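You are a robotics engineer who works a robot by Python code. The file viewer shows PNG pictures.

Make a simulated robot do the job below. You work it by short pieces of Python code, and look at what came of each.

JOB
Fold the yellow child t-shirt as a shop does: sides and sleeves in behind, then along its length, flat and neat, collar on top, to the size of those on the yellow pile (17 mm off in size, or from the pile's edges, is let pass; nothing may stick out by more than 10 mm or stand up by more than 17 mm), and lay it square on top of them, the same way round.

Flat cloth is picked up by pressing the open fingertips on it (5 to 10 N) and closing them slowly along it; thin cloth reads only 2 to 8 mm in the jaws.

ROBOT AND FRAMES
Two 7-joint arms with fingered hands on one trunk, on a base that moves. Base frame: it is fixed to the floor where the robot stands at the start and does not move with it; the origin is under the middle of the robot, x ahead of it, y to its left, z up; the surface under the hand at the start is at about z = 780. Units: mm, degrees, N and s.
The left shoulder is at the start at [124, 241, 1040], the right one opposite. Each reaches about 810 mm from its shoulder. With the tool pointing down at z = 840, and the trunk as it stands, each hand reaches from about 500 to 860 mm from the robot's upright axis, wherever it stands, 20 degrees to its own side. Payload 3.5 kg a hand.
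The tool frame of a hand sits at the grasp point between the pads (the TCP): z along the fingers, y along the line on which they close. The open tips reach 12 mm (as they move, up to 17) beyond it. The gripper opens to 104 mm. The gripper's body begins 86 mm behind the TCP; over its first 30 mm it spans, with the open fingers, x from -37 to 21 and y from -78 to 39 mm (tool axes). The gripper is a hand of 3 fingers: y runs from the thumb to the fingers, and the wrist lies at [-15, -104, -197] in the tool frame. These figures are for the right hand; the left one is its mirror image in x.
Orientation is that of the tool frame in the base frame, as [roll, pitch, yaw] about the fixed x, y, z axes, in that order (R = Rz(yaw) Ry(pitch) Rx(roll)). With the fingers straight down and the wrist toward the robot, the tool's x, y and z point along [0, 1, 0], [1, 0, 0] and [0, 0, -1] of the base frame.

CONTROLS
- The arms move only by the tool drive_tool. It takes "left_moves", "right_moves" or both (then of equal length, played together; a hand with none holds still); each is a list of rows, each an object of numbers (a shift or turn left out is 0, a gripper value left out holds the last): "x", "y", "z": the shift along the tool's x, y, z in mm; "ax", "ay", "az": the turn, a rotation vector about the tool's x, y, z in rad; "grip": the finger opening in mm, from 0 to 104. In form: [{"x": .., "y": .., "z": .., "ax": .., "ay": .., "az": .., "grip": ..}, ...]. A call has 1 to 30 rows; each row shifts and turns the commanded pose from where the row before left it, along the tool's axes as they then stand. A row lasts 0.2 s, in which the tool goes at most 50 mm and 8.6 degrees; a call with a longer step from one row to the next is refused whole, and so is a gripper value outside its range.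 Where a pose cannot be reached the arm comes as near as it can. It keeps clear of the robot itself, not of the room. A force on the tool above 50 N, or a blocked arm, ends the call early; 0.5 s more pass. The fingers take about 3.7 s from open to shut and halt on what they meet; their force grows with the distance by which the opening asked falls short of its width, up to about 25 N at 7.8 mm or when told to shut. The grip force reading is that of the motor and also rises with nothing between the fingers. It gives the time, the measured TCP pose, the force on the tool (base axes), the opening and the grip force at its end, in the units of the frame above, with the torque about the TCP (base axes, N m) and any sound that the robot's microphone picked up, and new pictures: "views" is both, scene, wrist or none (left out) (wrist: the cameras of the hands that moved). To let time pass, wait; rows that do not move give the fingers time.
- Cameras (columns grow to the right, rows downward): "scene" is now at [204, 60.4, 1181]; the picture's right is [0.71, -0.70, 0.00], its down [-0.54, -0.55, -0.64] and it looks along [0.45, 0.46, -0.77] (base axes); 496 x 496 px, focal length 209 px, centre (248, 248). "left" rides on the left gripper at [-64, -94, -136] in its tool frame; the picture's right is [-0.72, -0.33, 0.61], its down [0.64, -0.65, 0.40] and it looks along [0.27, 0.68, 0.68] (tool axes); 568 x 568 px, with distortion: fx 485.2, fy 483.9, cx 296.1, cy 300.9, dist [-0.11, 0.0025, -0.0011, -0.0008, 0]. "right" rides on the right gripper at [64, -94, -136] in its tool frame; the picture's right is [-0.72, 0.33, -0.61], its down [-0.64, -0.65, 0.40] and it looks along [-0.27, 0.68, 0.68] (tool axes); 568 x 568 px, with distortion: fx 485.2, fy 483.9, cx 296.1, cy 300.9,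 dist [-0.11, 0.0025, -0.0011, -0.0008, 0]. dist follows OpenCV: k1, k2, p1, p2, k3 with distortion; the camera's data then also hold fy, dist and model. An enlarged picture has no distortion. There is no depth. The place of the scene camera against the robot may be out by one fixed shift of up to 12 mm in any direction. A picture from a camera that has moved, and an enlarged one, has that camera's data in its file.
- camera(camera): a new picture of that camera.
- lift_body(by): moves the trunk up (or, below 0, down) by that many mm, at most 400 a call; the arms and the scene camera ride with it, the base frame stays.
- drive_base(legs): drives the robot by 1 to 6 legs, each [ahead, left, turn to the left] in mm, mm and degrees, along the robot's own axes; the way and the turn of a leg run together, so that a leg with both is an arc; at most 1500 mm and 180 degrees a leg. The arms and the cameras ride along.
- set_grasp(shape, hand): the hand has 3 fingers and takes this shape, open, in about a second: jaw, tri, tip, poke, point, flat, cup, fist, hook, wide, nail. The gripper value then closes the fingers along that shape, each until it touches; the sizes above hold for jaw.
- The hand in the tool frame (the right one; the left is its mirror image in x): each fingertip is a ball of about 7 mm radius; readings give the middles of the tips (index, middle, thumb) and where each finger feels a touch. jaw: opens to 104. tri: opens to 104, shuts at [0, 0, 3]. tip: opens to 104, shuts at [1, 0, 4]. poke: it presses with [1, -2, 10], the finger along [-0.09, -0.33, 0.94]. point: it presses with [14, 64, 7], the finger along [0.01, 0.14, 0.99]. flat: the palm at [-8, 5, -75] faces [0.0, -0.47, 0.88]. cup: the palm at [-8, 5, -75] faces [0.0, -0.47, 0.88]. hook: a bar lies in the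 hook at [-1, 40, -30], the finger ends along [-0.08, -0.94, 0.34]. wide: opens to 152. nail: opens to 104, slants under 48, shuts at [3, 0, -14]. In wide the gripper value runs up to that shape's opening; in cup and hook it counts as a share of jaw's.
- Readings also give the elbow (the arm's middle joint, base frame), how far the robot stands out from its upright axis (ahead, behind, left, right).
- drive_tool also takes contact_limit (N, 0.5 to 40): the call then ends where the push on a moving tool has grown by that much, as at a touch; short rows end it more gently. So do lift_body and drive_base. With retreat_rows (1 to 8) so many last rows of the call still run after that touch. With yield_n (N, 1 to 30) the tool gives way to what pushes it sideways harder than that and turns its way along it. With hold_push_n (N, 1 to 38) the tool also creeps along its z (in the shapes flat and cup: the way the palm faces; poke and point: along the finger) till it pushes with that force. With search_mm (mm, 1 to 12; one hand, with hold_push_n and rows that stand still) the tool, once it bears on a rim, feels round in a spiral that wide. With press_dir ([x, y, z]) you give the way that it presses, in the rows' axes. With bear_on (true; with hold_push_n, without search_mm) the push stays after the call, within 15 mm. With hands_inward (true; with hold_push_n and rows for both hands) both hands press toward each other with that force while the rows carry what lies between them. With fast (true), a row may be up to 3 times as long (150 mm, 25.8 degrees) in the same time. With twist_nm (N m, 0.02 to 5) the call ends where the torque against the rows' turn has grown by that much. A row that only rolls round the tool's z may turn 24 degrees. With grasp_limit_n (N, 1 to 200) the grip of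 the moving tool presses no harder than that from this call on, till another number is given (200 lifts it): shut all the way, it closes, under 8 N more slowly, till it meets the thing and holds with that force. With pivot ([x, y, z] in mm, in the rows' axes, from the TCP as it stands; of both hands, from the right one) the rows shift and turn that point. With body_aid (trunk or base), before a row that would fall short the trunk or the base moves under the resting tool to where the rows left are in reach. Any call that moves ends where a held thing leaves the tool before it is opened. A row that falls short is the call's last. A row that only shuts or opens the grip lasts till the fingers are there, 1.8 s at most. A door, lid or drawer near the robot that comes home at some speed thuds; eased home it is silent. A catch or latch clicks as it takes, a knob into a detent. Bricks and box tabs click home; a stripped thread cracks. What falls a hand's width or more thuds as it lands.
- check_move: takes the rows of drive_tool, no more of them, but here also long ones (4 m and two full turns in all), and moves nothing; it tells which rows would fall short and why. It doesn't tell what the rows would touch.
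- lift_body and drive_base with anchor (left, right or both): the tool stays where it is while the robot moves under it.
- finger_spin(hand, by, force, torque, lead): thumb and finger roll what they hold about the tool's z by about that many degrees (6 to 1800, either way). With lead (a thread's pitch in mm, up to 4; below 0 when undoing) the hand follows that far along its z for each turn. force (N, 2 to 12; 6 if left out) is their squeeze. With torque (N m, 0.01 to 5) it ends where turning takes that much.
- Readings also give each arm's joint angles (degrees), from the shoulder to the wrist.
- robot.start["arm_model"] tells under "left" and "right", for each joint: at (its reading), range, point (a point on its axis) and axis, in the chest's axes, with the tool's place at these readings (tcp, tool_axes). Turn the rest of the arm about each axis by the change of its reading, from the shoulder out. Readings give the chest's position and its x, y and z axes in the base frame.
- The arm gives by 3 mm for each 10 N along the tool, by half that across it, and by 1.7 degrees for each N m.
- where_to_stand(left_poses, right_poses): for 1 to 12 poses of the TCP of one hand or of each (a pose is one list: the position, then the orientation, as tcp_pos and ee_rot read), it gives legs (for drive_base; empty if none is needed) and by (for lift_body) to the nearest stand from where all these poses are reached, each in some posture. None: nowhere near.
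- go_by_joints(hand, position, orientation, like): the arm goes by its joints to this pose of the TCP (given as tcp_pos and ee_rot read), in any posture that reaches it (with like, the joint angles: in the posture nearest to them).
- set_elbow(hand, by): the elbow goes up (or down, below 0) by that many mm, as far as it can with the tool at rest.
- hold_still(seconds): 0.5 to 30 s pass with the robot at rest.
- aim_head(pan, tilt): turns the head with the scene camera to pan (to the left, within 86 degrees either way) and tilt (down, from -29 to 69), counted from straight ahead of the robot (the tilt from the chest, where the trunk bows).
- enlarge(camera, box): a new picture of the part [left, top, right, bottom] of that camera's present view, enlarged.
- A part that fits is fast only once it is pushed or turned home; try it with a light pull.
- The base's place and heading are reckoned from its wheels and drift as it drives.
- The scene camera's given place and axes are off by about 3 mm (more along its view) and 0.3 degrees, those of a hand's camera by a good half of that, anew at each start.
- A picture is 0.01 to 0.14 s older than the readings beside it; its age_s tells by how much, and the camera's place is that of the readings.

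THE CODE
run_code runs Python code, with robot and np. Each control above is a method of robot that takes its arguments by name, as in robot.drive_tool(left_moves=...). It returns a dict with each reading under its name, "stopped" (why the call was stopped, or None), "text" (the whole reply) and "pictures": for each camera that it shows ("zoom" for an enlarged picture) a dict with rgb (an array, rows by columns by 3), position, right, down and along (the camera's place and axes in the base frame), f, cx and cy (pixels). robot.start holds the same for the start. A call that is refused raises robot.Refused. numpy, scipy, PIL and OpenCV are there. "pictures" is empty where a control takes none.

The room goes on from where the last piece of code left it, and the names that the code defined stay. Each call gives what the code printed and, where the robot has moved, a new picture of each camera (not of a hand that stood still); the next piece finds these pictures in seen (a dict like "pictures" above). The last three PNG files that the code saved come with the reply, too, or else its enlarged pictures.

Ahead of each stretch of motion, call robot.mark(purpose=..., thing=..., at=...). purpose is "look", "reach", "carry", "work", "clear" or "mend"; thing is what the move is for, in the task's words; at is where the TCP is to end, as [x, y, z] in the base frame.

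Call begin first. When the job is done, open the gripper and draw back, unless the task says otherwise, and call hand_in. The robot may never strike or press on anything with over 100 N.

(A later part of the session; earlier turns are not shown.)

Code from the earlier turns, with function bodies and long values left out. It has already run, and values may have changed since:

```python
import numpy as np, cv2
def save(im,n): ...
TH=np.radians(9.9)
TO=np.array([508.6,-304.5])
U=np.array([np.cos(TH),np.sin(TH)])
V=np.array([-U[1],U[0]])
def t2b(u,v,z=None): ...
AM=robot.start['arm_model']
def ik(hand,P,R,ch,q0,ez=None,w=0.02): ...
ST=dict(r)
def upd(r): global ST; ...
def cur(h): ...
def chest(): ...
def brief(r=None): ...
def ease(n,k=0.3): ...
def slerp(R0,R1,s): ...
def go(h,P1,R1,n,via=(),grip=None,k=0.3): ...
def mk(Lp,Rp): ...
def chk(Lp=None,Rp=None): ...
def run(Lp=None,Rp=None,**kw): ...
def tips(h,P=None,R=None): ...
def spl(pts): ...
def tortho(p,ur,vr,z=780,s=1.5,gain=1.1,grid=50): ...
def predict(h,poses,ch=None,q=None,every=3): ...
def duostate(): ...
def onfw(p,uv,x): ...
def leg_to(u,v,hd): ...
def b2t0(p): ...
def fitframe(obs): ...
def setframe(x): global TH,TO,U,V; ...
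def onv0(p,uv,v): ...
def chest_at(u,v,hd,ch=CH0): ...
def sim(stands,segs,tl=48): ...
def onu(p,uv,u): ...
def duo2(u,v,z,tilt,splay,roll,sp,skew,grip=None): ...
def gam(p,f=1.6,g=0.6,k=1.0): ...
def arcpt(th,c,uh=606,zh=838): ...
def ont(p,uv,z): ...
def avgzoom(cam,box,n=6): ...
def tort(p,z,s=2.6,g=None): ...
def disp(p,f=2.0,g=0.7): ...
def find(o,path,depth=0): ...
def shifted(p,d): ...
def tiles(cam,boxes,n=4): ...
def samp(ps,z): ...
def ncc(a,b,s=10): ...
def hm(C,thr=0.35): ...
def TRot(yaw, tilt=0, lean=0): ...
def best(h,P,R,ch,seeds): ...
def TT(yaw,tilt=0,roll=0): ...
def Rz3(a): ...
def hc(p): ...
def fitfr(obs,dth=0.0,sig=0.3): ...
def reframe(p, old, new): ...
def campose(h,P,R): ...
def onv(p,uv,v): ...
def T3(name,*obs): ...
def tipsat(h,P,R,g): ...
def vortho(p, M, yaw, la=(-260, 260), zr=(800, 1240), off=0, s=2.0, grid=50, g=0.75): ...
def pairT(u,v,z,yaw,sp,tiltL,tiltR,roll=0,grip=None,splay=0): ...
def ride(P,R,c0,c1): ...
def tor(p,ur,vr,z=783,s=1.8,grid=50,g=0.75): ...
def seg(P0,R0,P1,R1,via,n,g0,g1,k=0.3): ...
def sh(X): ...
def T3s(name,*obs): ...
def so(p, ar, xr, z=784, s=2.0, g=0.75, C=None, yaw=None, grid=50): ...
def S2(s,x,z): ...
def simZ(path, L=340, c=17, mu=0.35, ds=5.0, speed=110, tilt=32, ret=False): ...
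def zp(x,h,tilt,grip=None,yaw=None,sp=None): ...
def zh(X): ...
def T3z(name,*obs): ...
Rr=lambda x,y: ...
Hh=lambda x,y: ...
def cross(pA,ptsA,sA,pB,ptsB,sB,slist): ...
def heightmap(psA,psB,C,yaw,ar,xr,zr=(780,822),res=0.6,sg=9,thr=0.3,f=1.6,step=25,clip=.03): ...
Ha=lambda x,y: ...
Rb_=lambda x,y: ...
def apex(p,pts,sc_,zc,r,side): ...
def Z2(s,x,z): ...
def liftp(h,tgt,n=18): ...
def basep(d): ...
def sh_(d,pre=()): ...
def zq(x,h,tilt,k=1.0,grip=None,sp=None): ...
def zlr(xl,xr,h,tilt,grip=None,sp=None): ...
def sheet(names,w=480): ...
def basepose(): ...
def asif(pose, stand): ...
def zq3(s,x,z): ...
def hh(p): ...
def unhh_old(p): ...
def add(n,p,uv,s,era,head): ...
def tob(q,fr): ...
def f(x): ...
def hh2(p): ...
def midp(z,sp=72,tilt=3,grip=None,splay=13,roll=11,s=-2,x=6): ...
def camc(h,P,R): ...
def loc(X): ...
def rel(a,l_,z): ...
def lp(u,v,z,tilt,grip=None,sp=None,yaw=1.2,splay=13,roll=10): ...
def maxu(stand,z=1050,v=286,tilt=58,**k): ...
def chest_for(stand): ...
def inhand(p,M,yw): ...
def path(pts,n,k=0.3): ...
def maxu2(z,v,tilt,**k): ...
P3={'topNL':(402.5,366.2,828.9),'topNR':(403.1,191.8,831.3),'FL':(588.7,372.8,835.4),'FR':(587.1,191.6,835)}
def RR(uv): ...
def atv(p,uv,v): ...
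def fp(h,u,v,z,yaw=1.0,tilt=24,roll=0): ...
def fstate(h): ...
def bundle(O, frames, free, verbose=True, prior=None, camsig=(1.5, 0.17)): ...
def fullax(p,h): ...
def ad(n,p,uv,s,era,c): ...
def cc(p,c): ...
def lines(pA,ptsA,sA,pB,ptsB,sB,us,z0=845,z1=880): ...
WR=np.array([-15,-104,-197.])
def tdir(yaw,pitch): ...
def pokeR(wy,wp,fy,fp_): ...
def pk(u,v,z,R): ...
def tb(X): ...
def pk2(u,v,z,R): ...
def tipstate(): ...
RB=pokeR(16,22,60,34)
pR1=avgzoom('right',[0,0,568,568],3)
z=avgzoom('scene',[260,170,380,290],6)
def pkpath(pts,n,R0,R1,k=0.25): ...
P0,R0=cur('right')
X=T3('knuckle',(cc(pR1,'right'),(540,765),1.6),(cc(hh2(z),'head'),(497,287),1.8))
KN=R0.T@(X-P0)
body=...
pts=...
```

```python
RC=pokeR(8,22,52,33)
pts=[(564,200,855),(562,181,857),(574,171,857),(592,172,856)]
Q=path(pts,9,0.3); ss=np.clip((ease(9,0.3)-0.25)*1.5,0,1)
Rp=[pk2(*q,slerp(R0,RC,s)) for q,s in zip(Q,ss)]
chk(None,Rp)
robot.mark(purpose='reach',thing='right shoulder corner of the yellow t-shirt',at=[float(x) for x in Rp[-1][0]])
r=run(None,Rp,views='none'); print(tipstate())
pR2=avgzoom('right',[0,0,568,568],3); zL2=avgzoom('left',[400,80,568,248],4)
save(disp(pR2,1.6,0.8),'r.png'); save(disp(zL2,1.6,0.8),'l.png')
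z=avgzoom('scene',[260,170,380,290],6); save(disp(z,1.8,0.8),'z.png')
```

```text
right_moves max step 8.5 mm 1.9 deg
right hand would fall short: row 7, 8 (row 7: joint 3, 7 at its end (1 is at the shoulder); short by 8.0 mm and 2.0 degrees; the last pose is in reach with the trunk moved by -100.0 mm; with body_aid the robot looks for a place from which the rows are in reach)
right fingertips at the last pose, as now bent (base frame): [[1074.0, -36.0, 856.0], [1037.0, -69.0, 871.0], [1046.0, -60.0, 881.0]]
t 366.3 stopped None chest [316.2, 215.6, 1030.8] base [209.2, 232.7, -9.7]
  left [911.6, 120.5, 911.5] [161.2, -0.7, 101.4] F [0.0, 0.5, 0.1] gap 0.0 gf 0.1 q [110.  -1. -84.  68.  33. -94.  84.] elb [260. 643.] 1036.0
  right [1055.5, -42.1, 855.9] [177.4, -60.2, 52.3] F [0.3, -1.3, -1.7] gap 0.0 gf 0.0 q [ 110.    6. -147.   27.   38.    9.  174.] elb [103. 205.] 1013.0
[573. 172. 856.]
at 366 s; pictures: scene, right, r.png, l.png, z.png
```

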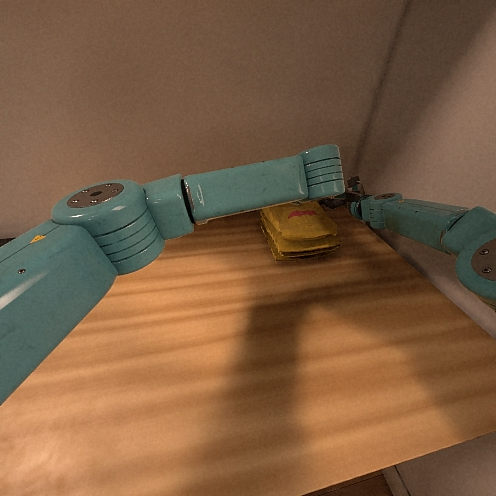

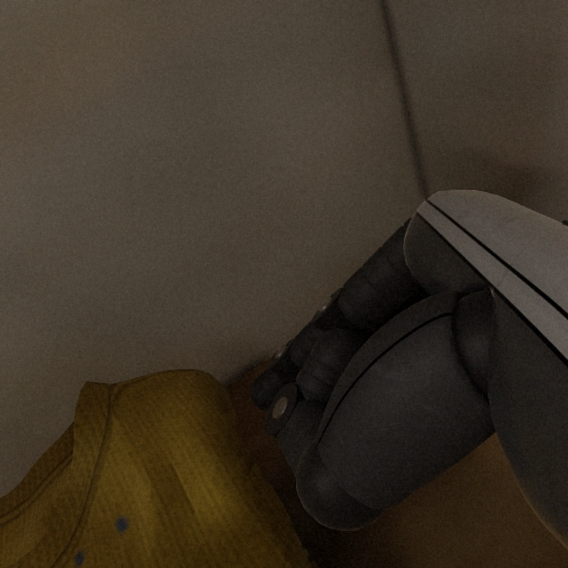

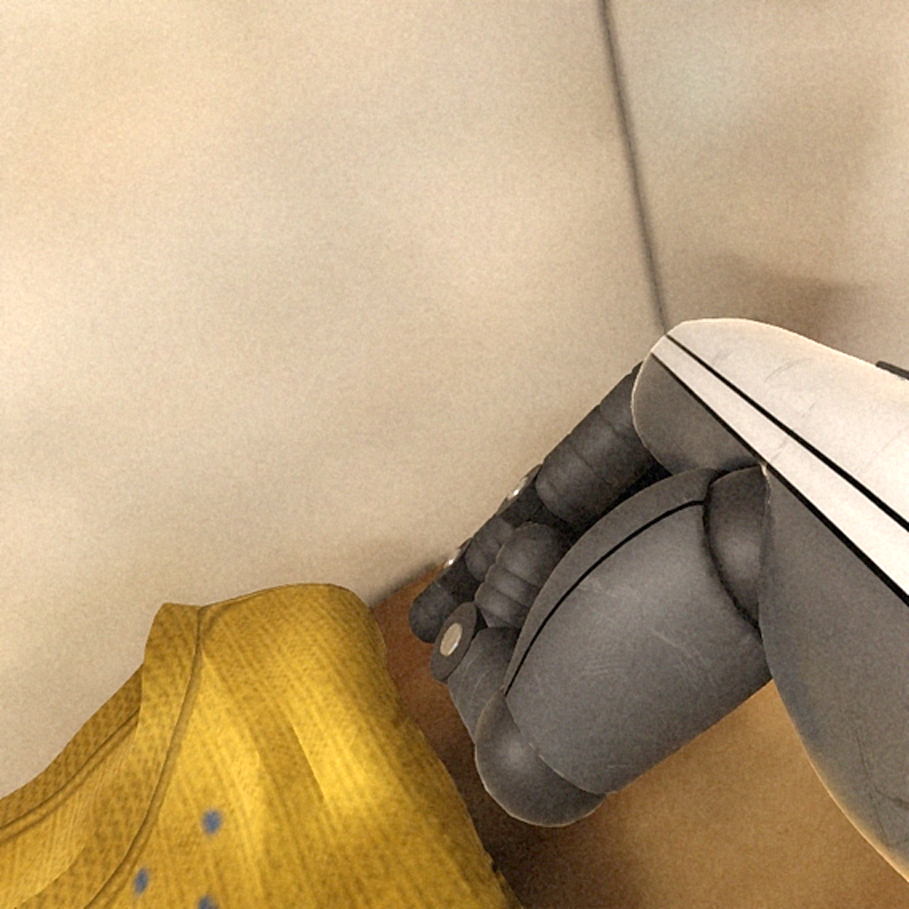

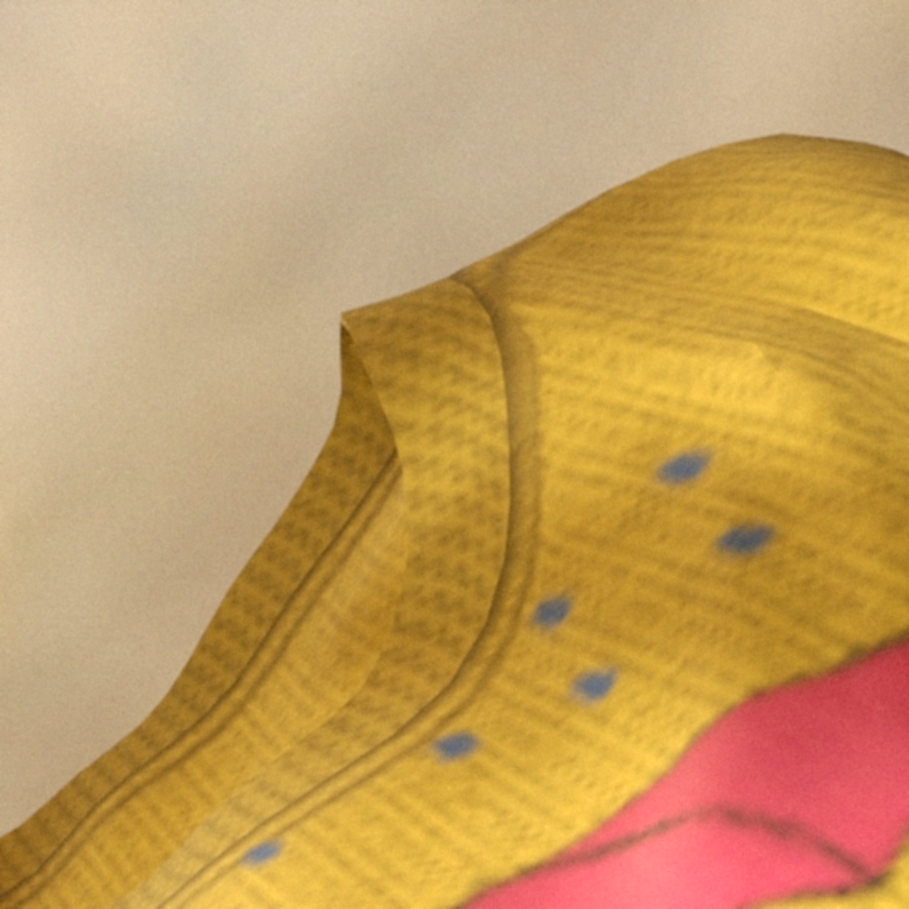

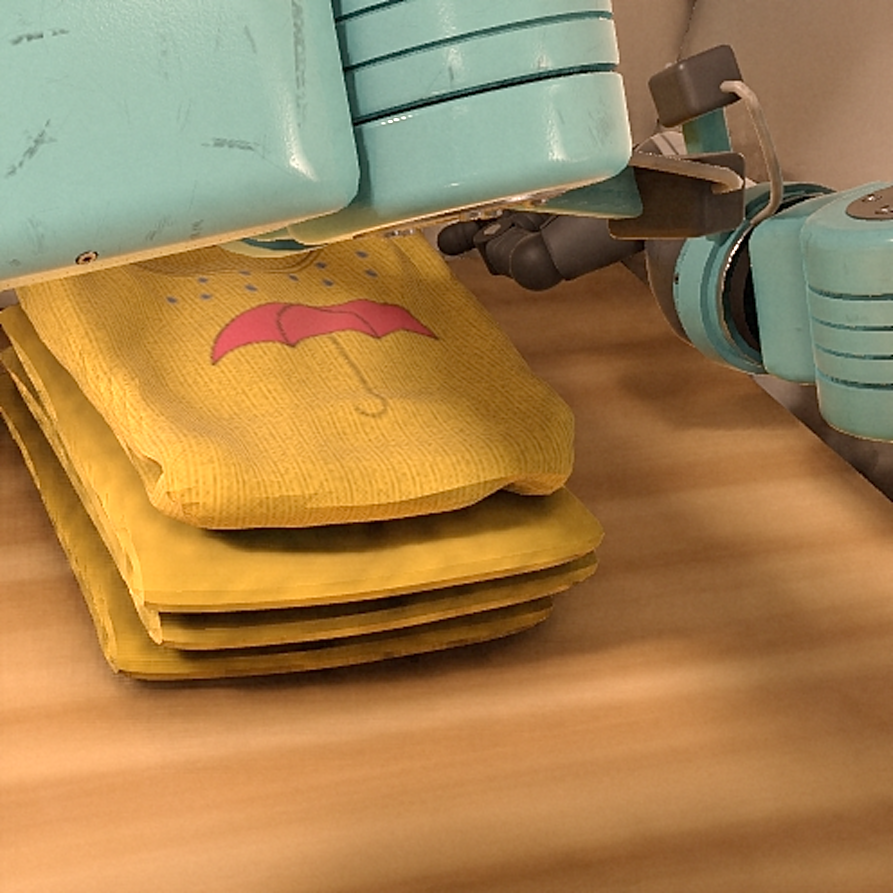

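```python
q=cc(pR2,'right'); print(tb(np.array(q['position'])))
for uv in [(300,584),(340,587),(365,602),(383,635),(390,675),(410,715),(450,780),(490,860),(520,905)]:
    print(uv,[ont(q,np.array(uv)/1.6,z).round() for z in (855,865,880)])
zR=avgzoom('right',[130,330,368,568],6); save(disp(zR,1.6,0.6),'r.png')
print(ST['text'][:1500])
```

```text
[440. 190. 979.]
(300, 584) [array([620., 197., 855.]), array([606., 197., 865.]), array([584., 196., 880.])]
(340, 587) [array([608., 188., 855.]), array([595., 188., 865.]), array([574., 188., 880.])]
(365, 602) [array([596., 184., 855.]), array([584., 185., 865.]), array([565., 186., 880.])]
(383, 635) [array([581., 185., 855.]), array([569., 186., 865.]), array([552., 186., 880.])]
(390, 675) [array([567., 189., 855.]), array([557., 189., 865.]), array([542., 189., 880.])]
(410, 715) [array([553., 190., 855.]), array([544., 190., 865.]), array([530., 190., 880.])]
(450, 780) [array([533., 190., 855.]), array([525., 190., 865.]), array([514., 190., 880.])]
(490, 860) [array([514., 192., 855.]), array([508., 192., 865.]), array([499., 191., 880.])]
(520, 905) [array([504., 191., 855.]), array([499., 191., 865.]), array([491., 191., 880.])]
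clock: 366.3
left_tcp_pos: [911.6, 120.5, 911.5]
left_ee_rot: [161.2, -0.7, 101.4]
left_contact_force: [0.0, 0.5, 0.1]
left_ft_torque: [-0.01, 0.03, -0.08]
left_finger_gap: 0.0
left_grip_force: 0.1
left_shape: flat
left_fingertips: [[-10.7, 92.7, -21.2], [10.5, 105.6, -18.7], [-40.5, 57.6, -46.4]]
left_joint angles: [109.6, -0.9, -84.2, 68.0, 33.4, -93.6, 84.4]
left_elbow: [666.0, 367.0, 1036.0]
right_tcp_pos: [1055.5, -42.1, 855.9]
right_ee_rot: [177.4, -60.2, 52.3]
right_contact_force: [0.3, -1.3, -1.7]
right_ft_torque: [0.13, -0.15, 0.26]
right_finger_gap: 0.0
right_grip_force: 0.0
right_shape: poke
right_fingertips: [[1.3, 0.9, 3.0], [-9.0, -4.1, -47.3], [6.0, -2.6, -40.7]]
right_joint angles: [110.4, 6.2, -147.2, 27.3, 37.5, 8.7, 173.6]
right_elbow: [590.0, -92.0, 1013.0]
right hand out of reach, approached as far as the arm can: row 7 (row 7: joint 3, 7 at its end (1 is at the shoulder); short by 8.0 mm and 2.0 degrees)
right joints allow a turn about the tool's z of: [0.0, 0.0]
trunk travel left (down, up): [-125.0, 629.0]
robot x, y, heading: [209.2, 232.7, -9.7]
stands out: [910.0, 240.0, 290.0, 320.0]
chest position: [316.2, 215.6, 1030.8]
chest axes: [[0.938, -0.1581, -0.3085], [0.1662, 0.9861, -0.0001], [0.3042, -0.0512, 0.9512]]
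head pan, tilt: [8.0, 40.1]
stops so far: 1
at 366 s; pictures: r.png
```

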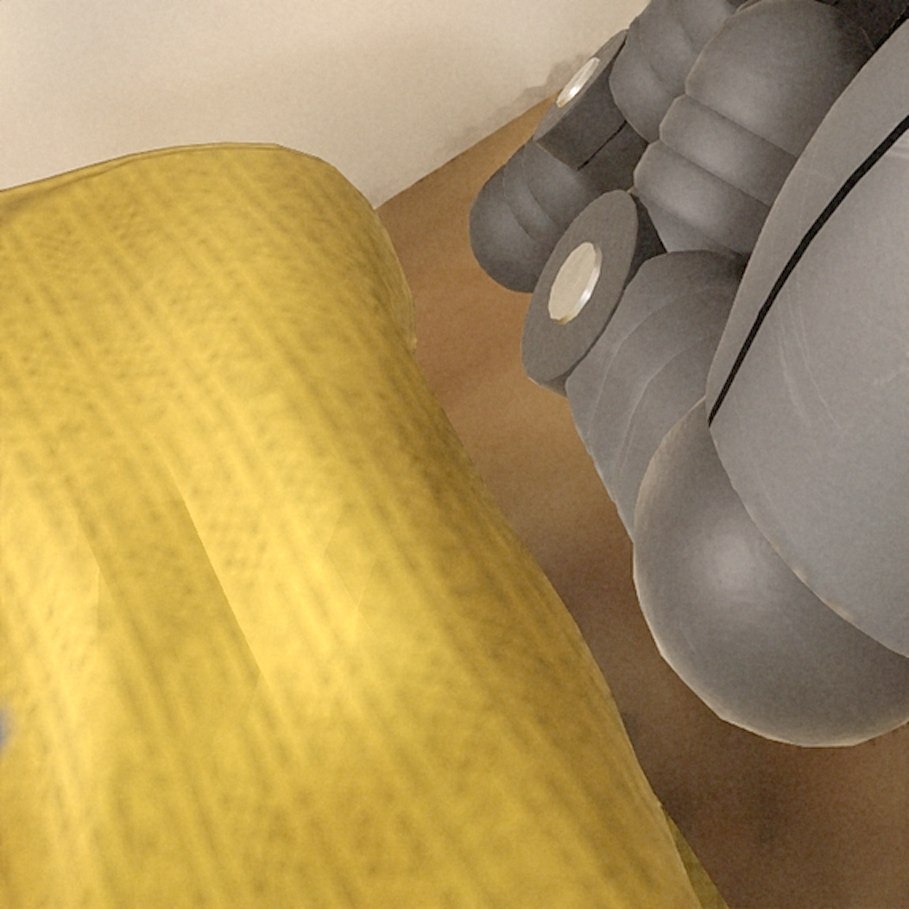

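```python
print(basepose())
am=robot.start['arm_model']; 
for h in ('left','right'): print(h,[j['range'] for j in am[h]['joints']] if 'joints' in am[h] else am[h].keys())
```

```text
[-213.3  593.1  -20. ]
left dict_keys(['at', 'range', 'point', 'axis', 'slides', 'tcp', 'tool_axes'])
right dict_keys(['at', 'range', 'point', 'axis', 'slides', 'tcp', 'tool_axes'])
at 366 s; pictures: none, as the robot has not moved
```

```python
for h in ('left','right'): print(h,np.round(AM[h]['range']).tolist())
def chest_at(stand):
    x,y,h=ST['robot x, y, heading']; c1=chest(); R=Rz3(stand[2]+np.degrees(TH)-h); return (R@(c1[0]-[x,y,0])+t2b(stand[0],stand[1],0),R@c1[1])
qL=np.array(ST['left_joint angles']); qR=np.array(ST['right_joint angles'])
for stand in [(-213,593,-20),(-210,593,-15),(-210,550,-20),(-210,550,-16),(-210,520,-18),(-210,500,-18),(-210,480,-16),(-210,450,-12)]:
    ch=chest_at(stand); out=[]
    for t in [(598,168,855),(600,212,855)]:
        p=pk(*t,pokeR(16,24,60,34)); q,e,pts=ik('right',p[0],p[1],ch,qR); out.append(('R',round(e),q.round().astype(int).tolist(),tb(pts[3]).astype(int).tolist()))
    print(stand,out)
    for yaw in (-25,-35):
        p=fp('left',560,232,860,yaw,18); q,e,pts=ik('left',p[0],p[1],ch,qL); print('    L',yaw,round(e),q.round(),tb(pts[3]),[tb(x).astype(int).tolist() for x in tips('left',p[0],p[1])])
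```

```text
left [[-66.0, 170.0], [-23.0, 147.0], [-147.0, 147.0], [2.0, 144.0], [-164.0, 164.0], [-115.0, 115.0], [-172.0, 172.0]]
right [[-66.0, 170.0], [-23.0, 147.0], [-147.0, 147.0], [2.0, 144.0], [-164.0, 164.0], [-115.0, 115.0], [-172.0, 172.0]]
(-213, 593, -20) [('R', 48, [108, 7, -145, 23, 37, 14, 170], [103, 205, 1003]), ('R', 37, [110, 4, -145, 27, 39, 10, 170], [109, 219, 1010])]
    L -25 1 [100. -21. -85.  17.  40. -43.  52.] [196. 558. 992.] [[576, 213, 859], [597, 226, 860], [526, 203, 872]]
    L -35 0 [ 99. -10. -82.  32.  44. -41.  43.] [232. 601. 984.] [[573, 210, 859], [595, 220, 860], [522, 209, 872]]
(-210, 593, -15) [('R', 22, [110, 14, -145, 27, 36, 15, 170], [124, 196, 1013]), ('R', 11, [113, 12, -145, 33, 37, 10, 170], [129, 208, 1025])]
    L -25 32 [101. -21. -90.  26.  40. -44.  58.] [200. 594. 990.] [[576, 213, 859], [597, 226, 860], [526, 203, 872]]
    L -35 17 [101. -21. -90.  20.  54. -34.  38.] [201. 594. 992.] [[573, 210, 859], [595, 220, 860], [522, 209, 872]]
(-210, 550, -20) [('R', 32, [110, 4, -145, 28, 38, 10, 170], [111, 173, 1012]), ('R', 25, [112, 1, -145, 32, 40, 5, 170], [117, 189, 1021])]
    L -25 0 [100.  -2. -87.  51.  34. -55.  65.] [258. 595. 983.] [[576, 213, 859], [597, 226, 860], [526, 203, 872]]
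    L -35 0 [ 99.   4. -86.  55.  40. -46.  54.] [271. 623. 981.] [[573, 210, 859], [595, 220, 860], [522, 209, 872]]
(-210, 550, -16) [('R', 14, [112, 10, -145, 32, 38, 10, 170], [126, 165, 1023]), ('R', 7, [114, 7, -145, 37, 39, 4, 170], [131, 180, 1034])]
    L -25 0 [100. -12. -86.  37.  36. -49.  59.] [228. 580. 985.] [[576, 213, 859], [597, 226, 860], [526, 203, 872]]
    L -35 0 [ 99.  -6. -85.  43.  43. -43.  47.] [245. 609. 981.] [[573, 210, 859], [595, 220, 860], [522, 209, 872]]
(-210, 520, -18) [('R', 16, [112, 5, -145, 33, 39, 6, 170], [122, 149, 1025]), ('R', 11, [114, 2, -145, 37, 41, 1, 170], [128, 166, 1033])]
    L -25 0 [100.   1. -88.  57.  34. -56.  66.] [263. 597. 983.] [[576, 213, 859], [597, 226, 860], [526, 203, 872]]
    L -35 0 [ 99.   6. -87.  60.  40. -47.  54.] [272. 624. 981.] [[573, 210, 859], [595, 220, 860], [522, 209, 872]]
(-210, 500, -18) [('R', 12, [113, 4, -145, 35, 40, 4, 170], [125, 136, 1030]), ('R', 0, [107, 4, -115, 34, 87, -11, 96], [126, 142, 1006])]
    L -25 0 [100.   6. -88.  64.  33. -57.  67.] [271. 600. 982.] [[576, 213, 859], [597, 226, 860], [526, 203, 872]]
    L -35 0 [ 99.  11. -87.  65.  40. -48.  55.] [278. 626. 981.] [[573, 210, 859], [595, 220, 860], [522, 209, 872]]
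(-210, 480, -16) [('R', 1, [116, 6, -145, 40, 41, 1, 170], [134, 119, 1042]), ('R', 0, [116, 2, -144, 43, 42, -4, 170], [139, 137, 1047])]
    L -25 0 [100.   6. -88.  65.  33. -56.  67.] [268. 599. 982.] [[576, 213, 859], [597, 226, 860], [526, 203, 872]]
    L -35 0 [ 99.  11. -87.  67.  40. -47.  54.] [274. 624. 981.] [[573, 210, 859], [595, 220, 860], [522, 209, 872]]
(-210, 450, -12) [('R', 0, [117, 15, -135, 54, 31, -10, 170], [143, 71, 1054]), ('R', 0, [118, 11, -134, 55, 32, -15, 170], [150, 91, 1055])]
    L -25 0 [100.   5. -88.  65.  34. -55.  65.] [257. 595. 982.] [[576, 213, 859], [597, 226, 860], [526, 203, 872]]
    L -35 0 [ 99.   9. -87.  66.  42. -45.  51.] [261. 618. 981.] [[573, 210, 859], [595, 220, 860], [522, 209, 872]]
at 366 s; pictures: none, as the robot has not moved
```

```python
def blobs(p):
    im=np.asarray(p['rgb'],float); g=cv2.GaussianBlur(im,(0,0),1.5)
    s=g[...,2]/(g[...,0]+g[...,1]+1)*2
    bg=cv2.medianBlur((np.clip(s,0,2.5)*100).astype(np.uint8),41)/100.
    m=((s-bg>0.22)&(bg<0.55)).astype(np.uint8); n,lab,st,ce=cv2.connectedComponentsWithStats(m)
    out=[]
    for i in range(1,n):
        if 15<st[i,4]<900 and st[i,2]<40 and st[i,3]<40:
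            w=(s-bg)*(lab==i); yy,xx=np.indices(w.shape); out.append(((w*xx).sum()/w.sum(),(w*yy).sum()/w.sum()))
    return np.array(out)
zL3=avgzoom('left',[330,110,568,348],5); b=blobs(zL3); print(b.round(1))
DROP=[ont(cc(zL3,'left'),x,872) for x in b]; print(np.round(DROP))
im=disp(zL3,1.6,0.8)
for x in b: cv2.circle(im,(int(x[0]*1.6),int(x[1]*1.6)),12,(255,0,0),1)
save(im,'l.png')
zH3=avgzoom('scene',[250,185,350,285],6); pH3=cc(hh2(zH3),'head'); save(disp(zH3,1.8,0.8),'z.png')
FR3=(TO.copy(),TH)
print(leg_to(-213,540,-16.6), P3 if 'P3' in globals() else None)
```

```text
[[449.5   2.3]
 [469.7 137.8]
 [497.7 170.6]
 [409.5 203.6]
 [429.  237.1]
 [365.4 264.8]
 [277.2 313.8]
 [110.5 332.1]
 [284.5 350.1]
 [ 52.  355.5]
 [221.6 365.3]
 [225.2 405. ]
 [  1.5 417.5]
 [186.2 433.3]
 [249.4 558. ]]
[[597. 204. 872.]
 [544. 231. 872.]
 [528. 235. 872.]
 [539. 249. 872.]
 [525. 252. 872.]
 [532. 264. 872.]
 [539. 283. 872.]
 [584. 316. 872.]
 [527. 287. 872.]
 [597. 334. 872.]
 [538. 299. 872.]
 [525. 304. 872.]
 [589. 355. 872.]
 [526. 314. 872.]
 [482. 316. 872.]]
[16.93941999660226, -50.32456381003016, 3.443949937980406] {'topNL': (402.5, 366.2, 828.9), 'topNR': (403.1, 191.8, 831.3), 'FL': (588.7, 372.8, 835.4), 'FR': (587.1, 191.6, 835)}
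at 366 s; pictures: l.png, z.png
```

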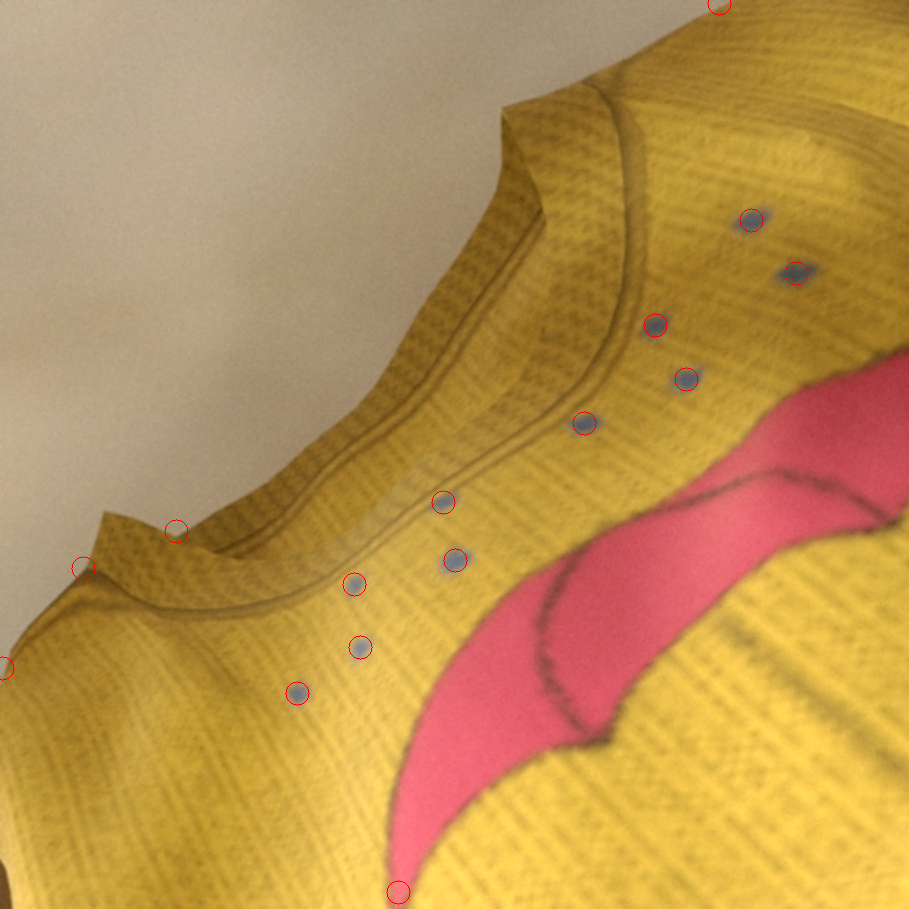

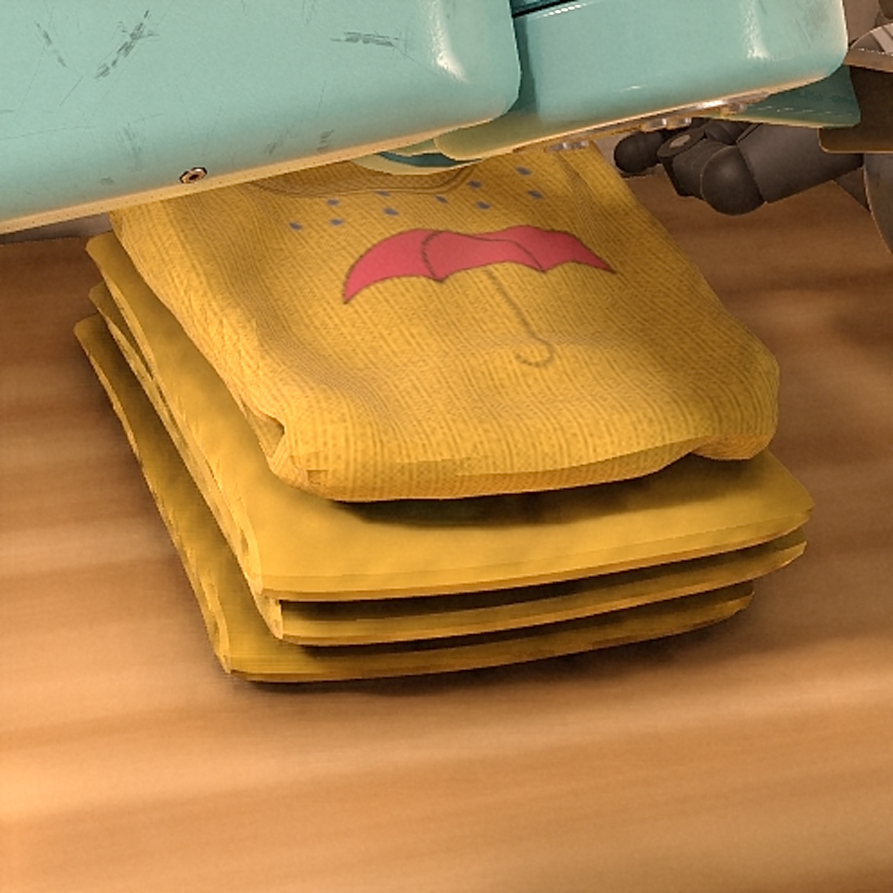

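```python
DROP=[DROP[i] for i in (1,2,3,4,5,6,8,10,11,13)]
Rt=pk(561,205,854,RB)
def ltip(u,v,z,yaw,tilt,roll=0,which=1):
    R=TT(yaw,tilt,roll); t=np.array(ST['left_fingertips'][which]); return (t2b(u,v,z)-R@t,R,None)
for tgt in [(580,225,870),(575,215,868),(563,207,878),(563,207,872),(580,205,860)]:
    Lt=ltip(*tgt,-35,10)
    Lp=go('left',Lt[0],Lt[1],12,via=[Lt[0]+[0,0,60]]); Rp=go('right',Rt[0],Rt[1],5)+[Rt]*7
    print(tgt,[tb(x).astype(int).tolist() for x in tips('left',Lt[0],Lt[1])],robot.check_move(**mk(Lp,Rp))['text'][:330],'\n')
```

```text
(580, 225, 870) [[557, 215, 870], [580, 225, 870], [508, 213, 889]] every row is in reach
left fingertips at the last pose, as now bent (base frame): [[1035.0, -1.0, 870.0], [1056.0, 13.0, 870.0], [987.0, -11.0, 890.0]]
right fingertips at the last pose, as now bent (base frame): [[1041.0, -10.0, 855.0], [1009.0, -48.0, 870.0], [1017.0, -38.0, 880.0]] 

(575, 215, 868) [[552, 205, 868], [575, 215, 868], [503, 203, 887]] every row is in reach
left fingertips at the last pose, as now bent (base frame): [[1032.0, -12.0, 868.0], [1052.0, 2.0, 868.0], [983.0, -22.0, 888.0]]
right fingertips at the last pose, as now bent (base frame): [[1041.0, -10.0, 855.0], [1009.0, -48.0, 870.0], [1017.0, -38.0, 880.0]] 

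(563, 207, 878) [[540, 197, 878], [563, 207, 878], [491, 195, 897]] every row is in reach
left fingertips at the last pose, as now bent (base frame): [[1022.0, -22.0, 878.0], [1042.0, -8.0, 878.0], [973.0, -32.0, 898.0]]
right fingertips at the last pose, as now bent (base frame): [[1041.0, -10.0, 855.0], [1009.0, -48.0, 870.0], [1017.0, -38.0, 880.0]] 

(563, 207, 872) [[540, 197, 872], [563, 207, 872], [491, 195, 891]] every row is in reach
left fingertips at the last pose, as now bent (base frame): [[1021.0, -22.0, 872.0], [1042.0, -8.0, 872.0], [973.0, -32.0, 892.0]]
right fingertips at the last pose, as now bent (base frame): [[1041.0, -10.0, 855.0], [1009.0, -48.0, 870.0], [1017.0, -38.0, 880.0]] 

(580, 205, 860) [[557, 195, 860], [580, 205, 860], [508, 193, 879]] left hand would fall short: row 10 (row 10: joint 2 at its end (1 is at the shoulder); short by 8.0 mm and 3.0 degrees; the last pose is in reach with the trunk moved by -50.0 mm; with body_aid the robot looks for a place from which the rows are in reach)
left fingertips at the last pose, as now bent (base frame): [[1039.0, -21.
at 366 s; pictures: scene
```

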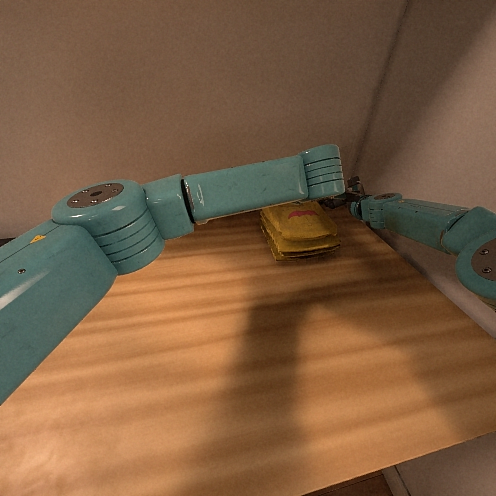

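```python
FTI=np.array([[12.4,96.0,-23.7],[-12.5,105.7,-20.0],[40.7,57.3,-47.0]])
def fi(u,v,z,yaw,tilt=24,roll=0):
    R=TT(yaw,tilt,roll); return (t2b(u,v,z)-R@FTI[0],R,None)
def show(p): return [tb(p[0]+p[1]@t).astype(int).tolist() for t in FTI],'wr',tb(p[0]+p[1]@WR).astype(int).tolist(),'cam',tb(camc('right',p[0],p[1])).astype(int).tolist()
print(show(cur('right')))
for tilt,roll in ((24,0),(22,0),(22,-6),(22,6)):
    S0=fi(612,148,864,9,tilt,roll)
    A=go('right',S0[0],S0[1],12)
    B=[fi(*q[:3],q[3],tilt,roll) for q in path([(612,148,864,9),(610,180,863,16),(607,200,860,21),(606,208,856,23)],12)]
    print(tilt,roll,show(S0),show(B[-1])); print(robot.check_move(**mk(None,A+B))['text'].split('\n')[0][:250])
predict('right',A+B,every=3)
```

```text
([[620, 88, 881], [619, 74, 857], [590, 115, 916]], 'wr', [365, 138, 938], 'cam', [426, 195, 988])
24 0 ([[612, 148, 864], [626, 125, 865], [563, 169, 870]], 'wr', [366, 81, 941], 'cam', [369, 167, 896]) ([[606, 208, 856], [625, 189, 857], [554, 217, 862]], 'wr', [384, 84, 933], 'cam', [365, 168, 888])
right hand would fall short: row 4, 5, 7, 9, 15, 18, 20, 22 (row 4: joint 3 at its end (1 is at the shoulder); short by 5.0 mm and 4.0 degrees; the last pose is in reach with the trunk moved by -100.0 mm; with body_aid the robot looks for a place fro
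22 0 ([[612, 148, 864], [626, 125, 864], [564, 169, 871]], 'wr', [369, 82, 950], 'cam', [370, 167, 904]) ([[606, 208, 856], [625, 189, 856], [554, 217, 863]], 'wr', [386, 85, 942], 'cam', [367, 168, 896])
right hand would fall short: row 4, 5, 6, 7, 9, 14, 17, 20, 22 (row 4: joint 3 at its end (1 is at the shoulder); short by 5.0 mm and 4.0 degrees; the last pose is in reach with the trunk moved by -100.0 mm; with body_aid the robot looks for a place 
22 -6 ([[612, 148, 864], [625, 125, 867], [564, 171, 868]], 'wr', [365, 100, 952], 'cam', [371, 180, 898]) ([[606, 208, 856], [624, 189, 859], [554, 219, 860]], 'wr', [378, 101, 944], 'cam', [364, 181, 890])
right hand would fall short: row 5, 7, 16, 19, 21, 23 (row 5: joint 3 at its end (1 is at the shoulder); short by 7.0 mm and 6.0 degrees; the last pose is in reach with the trunk moved by -50.0 mm; with body_aid the robot looks for a place from which
22 6 ([[612, 148, 864], [627, 126, 862], [563, 166, 874]], 'wr', [373, 64, 946], 'cam', [370, 154, 909]) ([[606, 208, 856], [626, 190, 854], [554, 214, 866]], 'wr', [395, 69, 938], 'cam', [370, 155, 901])
right hand would fall short: row 4, 5, 6, 7, 9, 11, 15, 17, 20 (row 4: joint 3, 7 at its end (1 is at the shoulder); short by 8.0 mm and 7.0 degrees; the last pose is in reach with the trunk moved by -100.0 mm; with body_aid the robot looks for a pla
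  right 2 [ 105.    5. -145.   14.   26.   19.  170.] err 1 elb [104. 213.] 985
  right 5 [ 104.    7. -142.   11.   23.   27.  147.] err 16 elb [100. 206.] 980
  right 8 [ 104.    8. -141.   11.   19.   33.  127.] err 29 elb [ 98. 199.] 982
  right 11 [ 104.    9. -141.   11.   16.   36.  117.] err 34 elb [ 97. 197.] 984
  right 14 [ 104.    8. -140.   11.   16.   37.  115.] err 37 elb [ 98. 199.] 984
  right 17 [ 104.    8. -138.   11.   15.   40.  112.] err 42 elb [ 99. 201.] 984
  right 20 [ 104.    8. -136.   11.   14.   42.  109.] err 50 elb [ 99. 203.] 983
  right 23 [ 103.    8. -135.   11.   14.   44.  107.] err 55 elb [100. 204.] 981
at 366 s; pictures: scene
```

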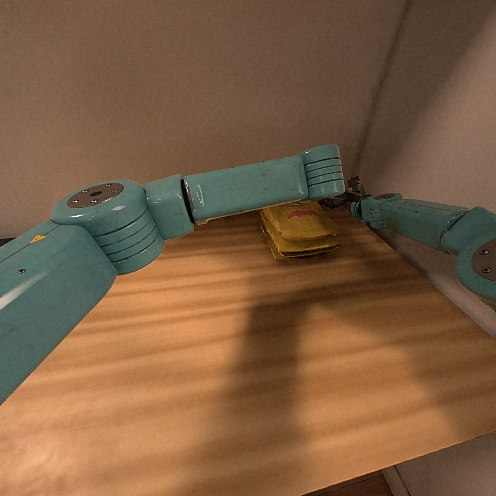

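```python
keys=[fi(612,148,864,9,23,-3),fi(606,208,856,23,23,-3),fp('right',565,212,853,5,24),fp('right',565,212,900,5,24)]
for k in keys: print(show(k))
for stand in [(-210,540,-14),(-210,520,-14),(-210,500,-16),(-210,500,-14),(-210,480,-16),(-210,520,-12),(-210,540,-10),(-210,480,-14)]:
    ch=chest_at(stand); q=np.array([108,8,-140,27,20,25,140.]); print(stand,'chest',tb(ch[0]))
    for p in keys:
        q,e,pts=ik('right',p[0],p[1],ch,q); print('   ',round(e),q.round(),tb(pts[3]),'sh',tb(pts[1]))
    p=fp('left',560,232,860,-30,18); q,e,pts=ik('left',p[0],p[1],ch,qL); print('    L',round(e),q.round())
```

```text
([[612, 148, 864], [626, 125, 866], [564, 170, 869]], 'wr', [366, 90, 946], 'cam', [370, 174, 897])
([[606, 208, 856], [625, 189, 858], [554, 218, 861]], 'wr', [381, 93, 938], 'cam', [365, 174, 889])
([[589, 227, 858], [601, 203, 858], [541, 251, 863]], 'wr', [339, 177, 935], 'cam', [347, 263, 890])
([[589, 227, 905], [601, 203, 905], [541, 251, 910]], 'wr', [339, 177, 982], 'cam', [347, 263, 937])
(-210, 540, -14) chest [-105.  515. 1031.]
    0 [ 118.   23. -140.   51.    4.    6.  120.] [ 108.  110. 1054.] sh [-144.  277. 1025.]
    0 [ 112.   21. -129.   42.    3.   21.  107.] [ 116.  121. 1025.] sh [-144.  277. 1025.]
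    0 [ 123.   23. -138.   73.   16.  -15.  112.] [ 106.  113. 1077.] sh [-144.  277. 1025.]
    0 [ 131.   21. -144.   75.   23.  -12.  113.] [ 100.  123. 1118.] sh [-144.  277. 1025.]
    L 0 [ 99. -11. -85.  39.  40. -45.  52.]
(-210, 520, -14) chest [-105.  495. 1031.]
    0 [ 120.   22. -141.   55.    4.    3.  122.] [ 110.   96. 1062.] sh [-144.  257. 1025.]
    0 [ 113.   21. -129.   46.    2.   17.  109.] [ 117.  102. 1031.] sh [-144.  257. 1025.]
    0 [ 123.   21. -138.   74.   17.  -17.  114.] [ 111.  103. 1081.] sh [-144.  257. 1025.]
    0 [ 132.   19. -144.   77.   23.  -14.  114.] [ 105.  113. 1122.] sh [-144.  257. 1025.]
    L 0 [ 99.  -5. -87.  49.  38. -48.  55.]
(-210, 500, -16) chest [-106.  471. 1031.]
    0 [ 120.   16. -143.   54.    5.    2.  124.] [ 111.   91. 1063.] sh [-153.  235. 1025.]
    0 [ 113.   16. -131.   44.    3.   16.  111.] [ 116.   96. 1031.] sh [-153.  235. 1025.]
    0 [ 123.   14. -139.   72.   18.  -17.  116.] [ 113.  101. 1082.] sh [-153.  235. 1025.]
    0 [ 132.   12. -144.   75.   25.  -14.  116.] [ 106.  111. 1123.] sh [-153.  235. 1025.]
    L 0 [100.   4. -88.  61.  37. -51.  60.]
(-210, 500, -14) chest [-105.  475. 1031.]
    0 [ 121.   20. -143.   58.    4.   -0.  124.] [ 114.   84. 1069.] sh [-144.  237. 1025.]
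    0 [ 114.   20. -130.   50.    1.   13.  111.] [ 119.   86. 1037.] sh [-144.  237. 1025.]
    0 [ 124.   18. -139.   75.   17.  -19.  116.] [ 117.   95. 1085.] sh [-144.  237. 1025.]
    0 [ 132.   16. -144.   78.   24.  -16.  116.] [ 109.  104. 1125.] sh [-144.  237. 1025.]
    L 0 [ 99.   0. -87.  56.  38. -49.  58.]
(-210, 480, -16) chest [-106.  451. 1031.]
    0 [ 121.   14. -144.   56.    6.   -1.  126.] [ 114.   80. 1070.] sh [-153.  215. 1025.]
    0 [ 114.   14. -131.   48.    2.   13.  113.] [ 119.   81. 1036.] sh [-153.  215. 1025.]
    0 [ 124.   11. -140.   73.   19.  -19.  118.] [ 118.   94. 1086.] sh [-153.  215. 1025.]
    0 [ 132.   10. -145.   75.   26.  -16.  117.] [ 110.  104. 1126.] sh [-153.  215. 1025.]
    L 0 [100.   9. -88.  66.  36. -52.  61.]
(-210, 520, -12) chest [-104.  499. 1031.]
    0 [ 121.   26. -141.   59.    3.    1.  122.] [ 113.   90. 1067.] sh [-135.  259. 1025.]
    0 [ 114.   26. -129.   51.   -0.   15.  109.] [ 118.   93. 1037.] sh [-135.  259. 1025.]
    0 [ 124.   24. -138.   78.   15.  -19.  114.] [ 115.   97. 1083.] sh [-135.  259. 1025.]
    0 [ 133.   22. -144.   80.   23.  -16.  113.] [ 108.  107. 1124.] sh [-135.  259. 1025.]
    L 0 [ 99. -10. -86.  42.  40. -45.  52.]
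(-210, 540, -10) chest [-103.  522. 1031.]
    0 [ 121.   31. -140.   59.    1.    3.  120.] [ 111.   98. 1064.] sh [-126.  282. 1025.]
    0 [ 114.   31. -128.   52.   -0.   17.  107.] [ 118.  102. 1036.] sh [-126.  282. 1025.]
    0 [ 124.   31. -138.   79.   14.  -17.  111.] [ 111.  101. 1080.] sh [-126.  282. 1025.]
    0 [ 134.   29. -144.   81.   21.  -15.  111.] [ 105.  111. 1121.] sh [-126.  282. 1025.]
    L 8 [101. -21. -90.  26.  48. -39.  46.]
(-210, 480, -14) chest [-105.  455. 1031.]
    0 [ 123.   18. -145.   60.    5.   -3.  126.] [ 118.   73. 1076.] sh [-144.  217. 1025.]
    0 [ 115.   19. -131.   53.    0.   10.  113.] [ 121.   71. 1042.] sh [-144.  217. 1025.]
    0 [ 125.   15. -140.   76.   18.  -21.  117.] [ 122.   87. 1089.] sh [-144.  217. 1025.]
    0 [ 133.   14. -144.   79.   25.  -18.  117.] [ 114.   97. 1129.] sh [-144.  217. 1025.]
    L 0 [100.   5. -88.  62.  37. -50.  59.]
at 366 s; pictures: none, as the robot has not moved
```

```python
stand=(-211,555,-15)
ch=chest_at(stand); q=np.array([108,8,-140,27,20,25,140.])
for p in keys:
    q,e,pts=ik('right',p[0],p[1],ch,q); print('   ',round(e),q.round(),tb(pts[3]))
p=fp('left',560,232,860,-30,18); q,e,pts=ik('left',p[0],p[1],ch,qL); print('    L',round(e),q.round())
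p=cur('right'); q,e,pts=ik('right',p[0],p[1],ch,qR); print('  now',round(e),q.round(),tb(pts[3]))
print(leg_to(*stand))
```

```text
0 [ 116.   21. -139.   45.    5.   10.  118.] [ 105.  128. 1044.]
    0 [ 109.   18. -130.   33.    6.   26.  105.] [ 116.  145. 1014.]
    0 [ 122.   22. -137.   70.   17.  -12.  111.] [ 100.  125. 1072.]
    0 [ 130.   20. -144.   72.   23.   -9.  113.] [  95.  136. 1114.]
    L 0 [ 99. -14. -84.  33.  40. -44.  50.]
  now 0 [ 114.   23. -128.   54.   21.  -10.  170.] [ 104.  125. 1039.]
[13.628214187593132, -35.65390475498448, 5.043949937980408]
at 366 s; pictures: none, as the robot has not moved
```

```python
robot.mark(purpose='reach',thing='right side fold of the yellow t-shirt',at=[float(x) for x in cur('right')[0]])
r=upd(robot.drive_base(legs=[leg_to(*stand)],anchor='both')); brief(r); print(basepose(),tipstate(),fstate('left'))
zL4=avgzoom('left',[330,110,568,348],5); b=blobs(zL4); D4=[ont(cc(zL4,'left'),x,872) for x in b]
for d in DROP:
    j=np.argmin([np.linalg.norm(d-e) for e in D4]); print(d.round(1),(D4[j]-d).round(1))
save(disp(zL4,1.6,0.8),'l.png')
```

```text
t 367.8 stopped None chest [326.5, 188.0, 1030.8] base [212.8, 196.5, -4.2]
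  left [911.3, 119.4, 911.8] [161.4, -0.7, 101.3] F [-0.4, 0.5, 0.3] gap 0.0 gf 0.0 q [109.  -2. -84.  71.  33. -93.  83.] elb [255. 641.] 1034.0
  right [1054.9, -43.2, 856.6] [177.4, -60.4, 52.5] F [0.6, -0.9, -1.8] gap 0.0 gf 0.0 q [ 112.   24. -123.   54.   28.  -10.  159.] elb [101. 119.] 1032.0
[-216.2  556.8  -14.5] [572. 171. 856.] [515.4 355.9 962.4]
[543.7 231.4 872. ] [-0.5 -2.1  0. ]
[527.8 234.8 872. ] [-0.5 -2.1  0. ]
[539.1 248.9 872. ] [-0.4 -2.   0. ]
[525.  252.3 872. ] [-0.5 -2.   0. ]
[531.9 263.8 872. ] [-0.4 -2.   0. ]
[539.1 283.1 872. ] [-0.3 -2.   0. ]
[526.5 287.1 872. ] [-0.4 -2.   0. ]
[537.5 299.1 872. ] [-0.3 -2.   0. ]
[524.7 303.6 872. ] [-0.3 -1.9  0. ]
[525.8 313.7 872. ] [-0.2 -1.8  0. ]
at 368 s; pictures: scene, l.png
```

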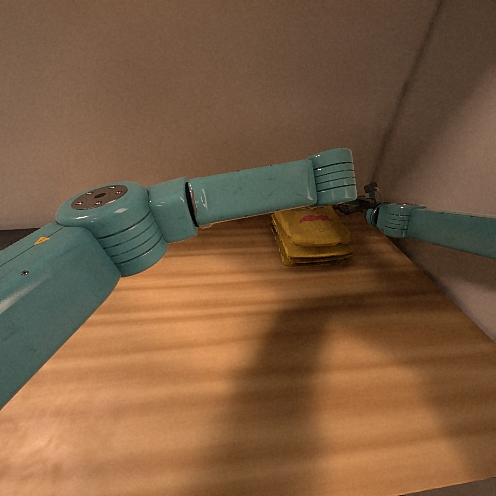

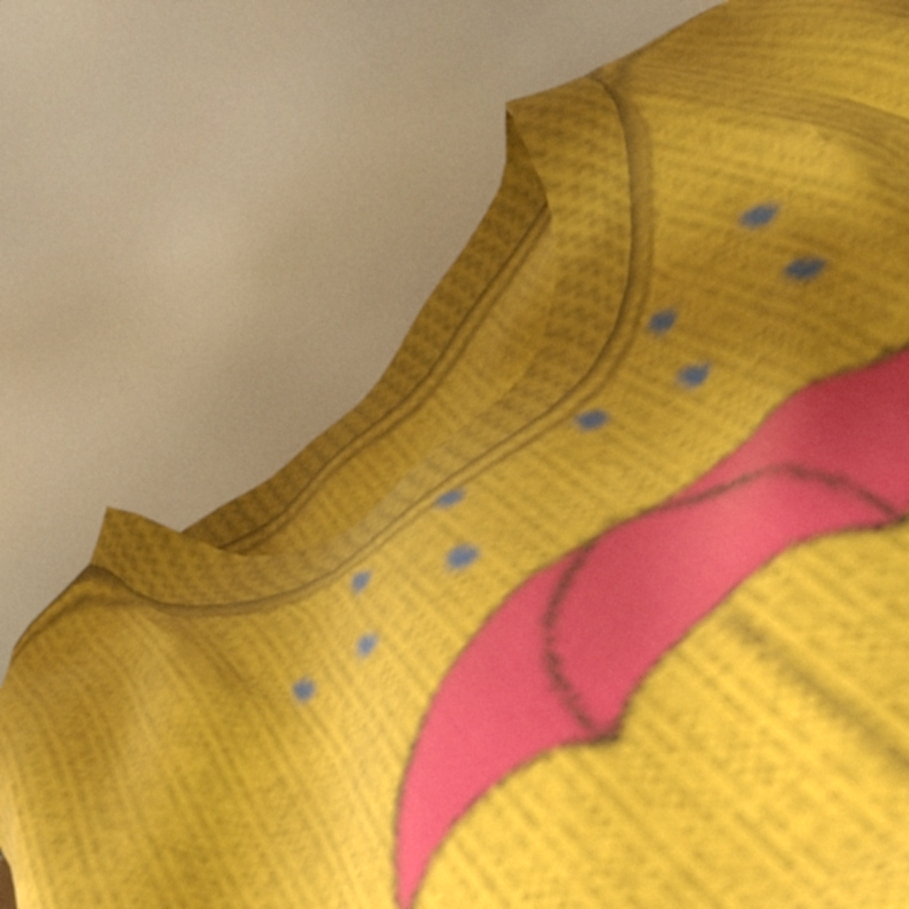

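```python
setframe([*(TO-0.4*U-2.0*V),TH]); print(basepose(),tipstate())
print(show(cur('right')))
S0=fi(612,148,864,9,23,-3)
robot.mark(purpose='reach',thing='right side fold of the yellow t-shirt',at=[float(x) for x in S0[0]])
r=upd(robot.set_grasp(shape='flat',hand='right'))
A=go('right',S0[0],S0[1],12)
B=[fi(*q[:3],q[3],23,-3) for q in path([(612,148,864,9),(610,180,863,16),(607,200,860,21),(606,208,856,23)],12)]
for p in A[1::2]: print(show(p))
chk(None,A+B); predict('right',A+B,every=3)
```

```text
[-215.8  558.8  -14.5] [573. 173. 856.]
([[620, 89, 881], [619, 76, 858], [590, 116, 916]], 'wr', [365, 138, 938], 'cam', [425, 195, 988])
([[622, 91, 884], [622, 75, 863], [590, 119, 917]], 'wr', [364, 130, 939], 'cam', [421, 195, 982])
([[625, 98, 889], [627, 78, 872], [590, 129, 915]], 'wr', [364, 115, 940], 'cam', [412, 195, 966])
([[625, 111, 889], [631, 88, 877], [586, 141, 908]], 'wr', [365, 102, 943], 'cam', [400, 192, 947])
([[622, 126, 883], [631, 102, 877], [579, 155, 895]], 'wr', [366, 94, 945], 'cam', [388, 187, 926])
([[616, 142, 871], [628, 117, 870], [569, 166, 878]], 'wr', [366, 91, 947], 'cam', [375, 179, 906])
([[612, 148, 864], [626, 125, 866], [564, 170, 869]], 'wr', [366, 90, 946], 'cam', [370, 174, 897])
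right_moves max step 8.4 mm 8.2 deg
every row is in reach
right fingertips at the last pose, as now bent (base frame): [[1084.0, -4.0, 852.0], [1105.0, -16.0, 852.0], [1027.0, 2.0, 859.0]]
  right 2 [ 114.   23. -128.   52.   24.   -4.  153.] err 0 elb [102. 122.] 1038
  right 5 [ 115.   23. -134.   48.   14.    3.  143.] err 0 elb [103. 125.] 1041
  right 8 [ 115.   22. -135.   45.    4.    9.  131.] err 0 elb [104. 126.] 1040
  right 11 [ 115.   22. -136.   45.   -2.   11.  123.] err 0 elb [104. 127.] 1041
  right 14 [ 114.   22. -134.   44.   -3.   13.  121.] err 0 elb [105. 128.] 1037
  right 17 [ 112.   22. -130.   41.   -3.   17.  116.] err 0 elb [107. 131.] 1028
  right 20 [ 110.   20. -126.   37.   -3.   23.  111.] err 0 elb [111. 137.] 1018
  right 23 [ 108.   19. -124.   33.   -3.   27.  109.] err 0 elb [115. 144.] 1009
at 369 s; pictures: scene
```

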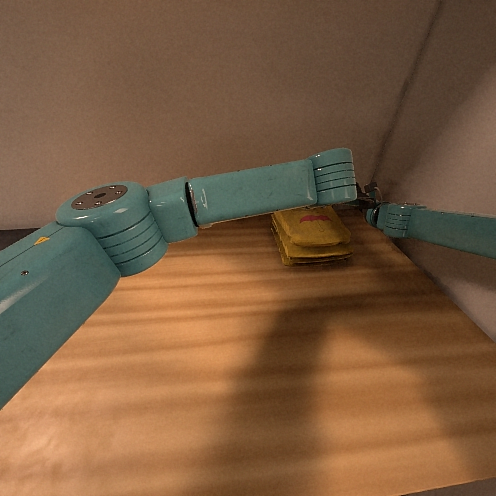

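```python
r=run(None,A,views='none'); print(show(cur('right')))
pR3=avgzoom('right',[0,0,568,568],4); save(disp(pR3,1.6,0.7),'r.png')
zR3=avgzoom('right',[0,150,340,490],5); save(disp(zR3,1.6,0.65),'r2.png')
z=avgzoom('scene',[265,170,385,290],6); save(disp(z,1.8,0.8),'z.png')
```

```text
t 371.6 stopped None chest [326.7, 187.7, 1030.8] base [212.8, 196.5, -4.2]
  left [911.5, 119.2, 911.6] [161.4, -0.7, 101.3] F [-0.3, 0.7, 0.2] gap 0.0 gf 0.2 q [109.  -2. -84.  71.  33. -93.  83.] elb [255. 643.] 1034.0
  right [1031.1, -98.6, 805.4] [156.8, 2.8, 108.0] F [0.3, -0.3, 0.2] gap 0.0 gf 0.1 q [ 115.   22. -137.   45.    0.   10.  121.] elb [105. 128.] 1041.0
([[612, 147, 864], [626, 124, 866], [564, 170, 869]], 'wr', [366, 90, 946], 'cam', [370, 174, 897])
at 372 s; pictures: scene, right, r.png, r2.png, z.png
```

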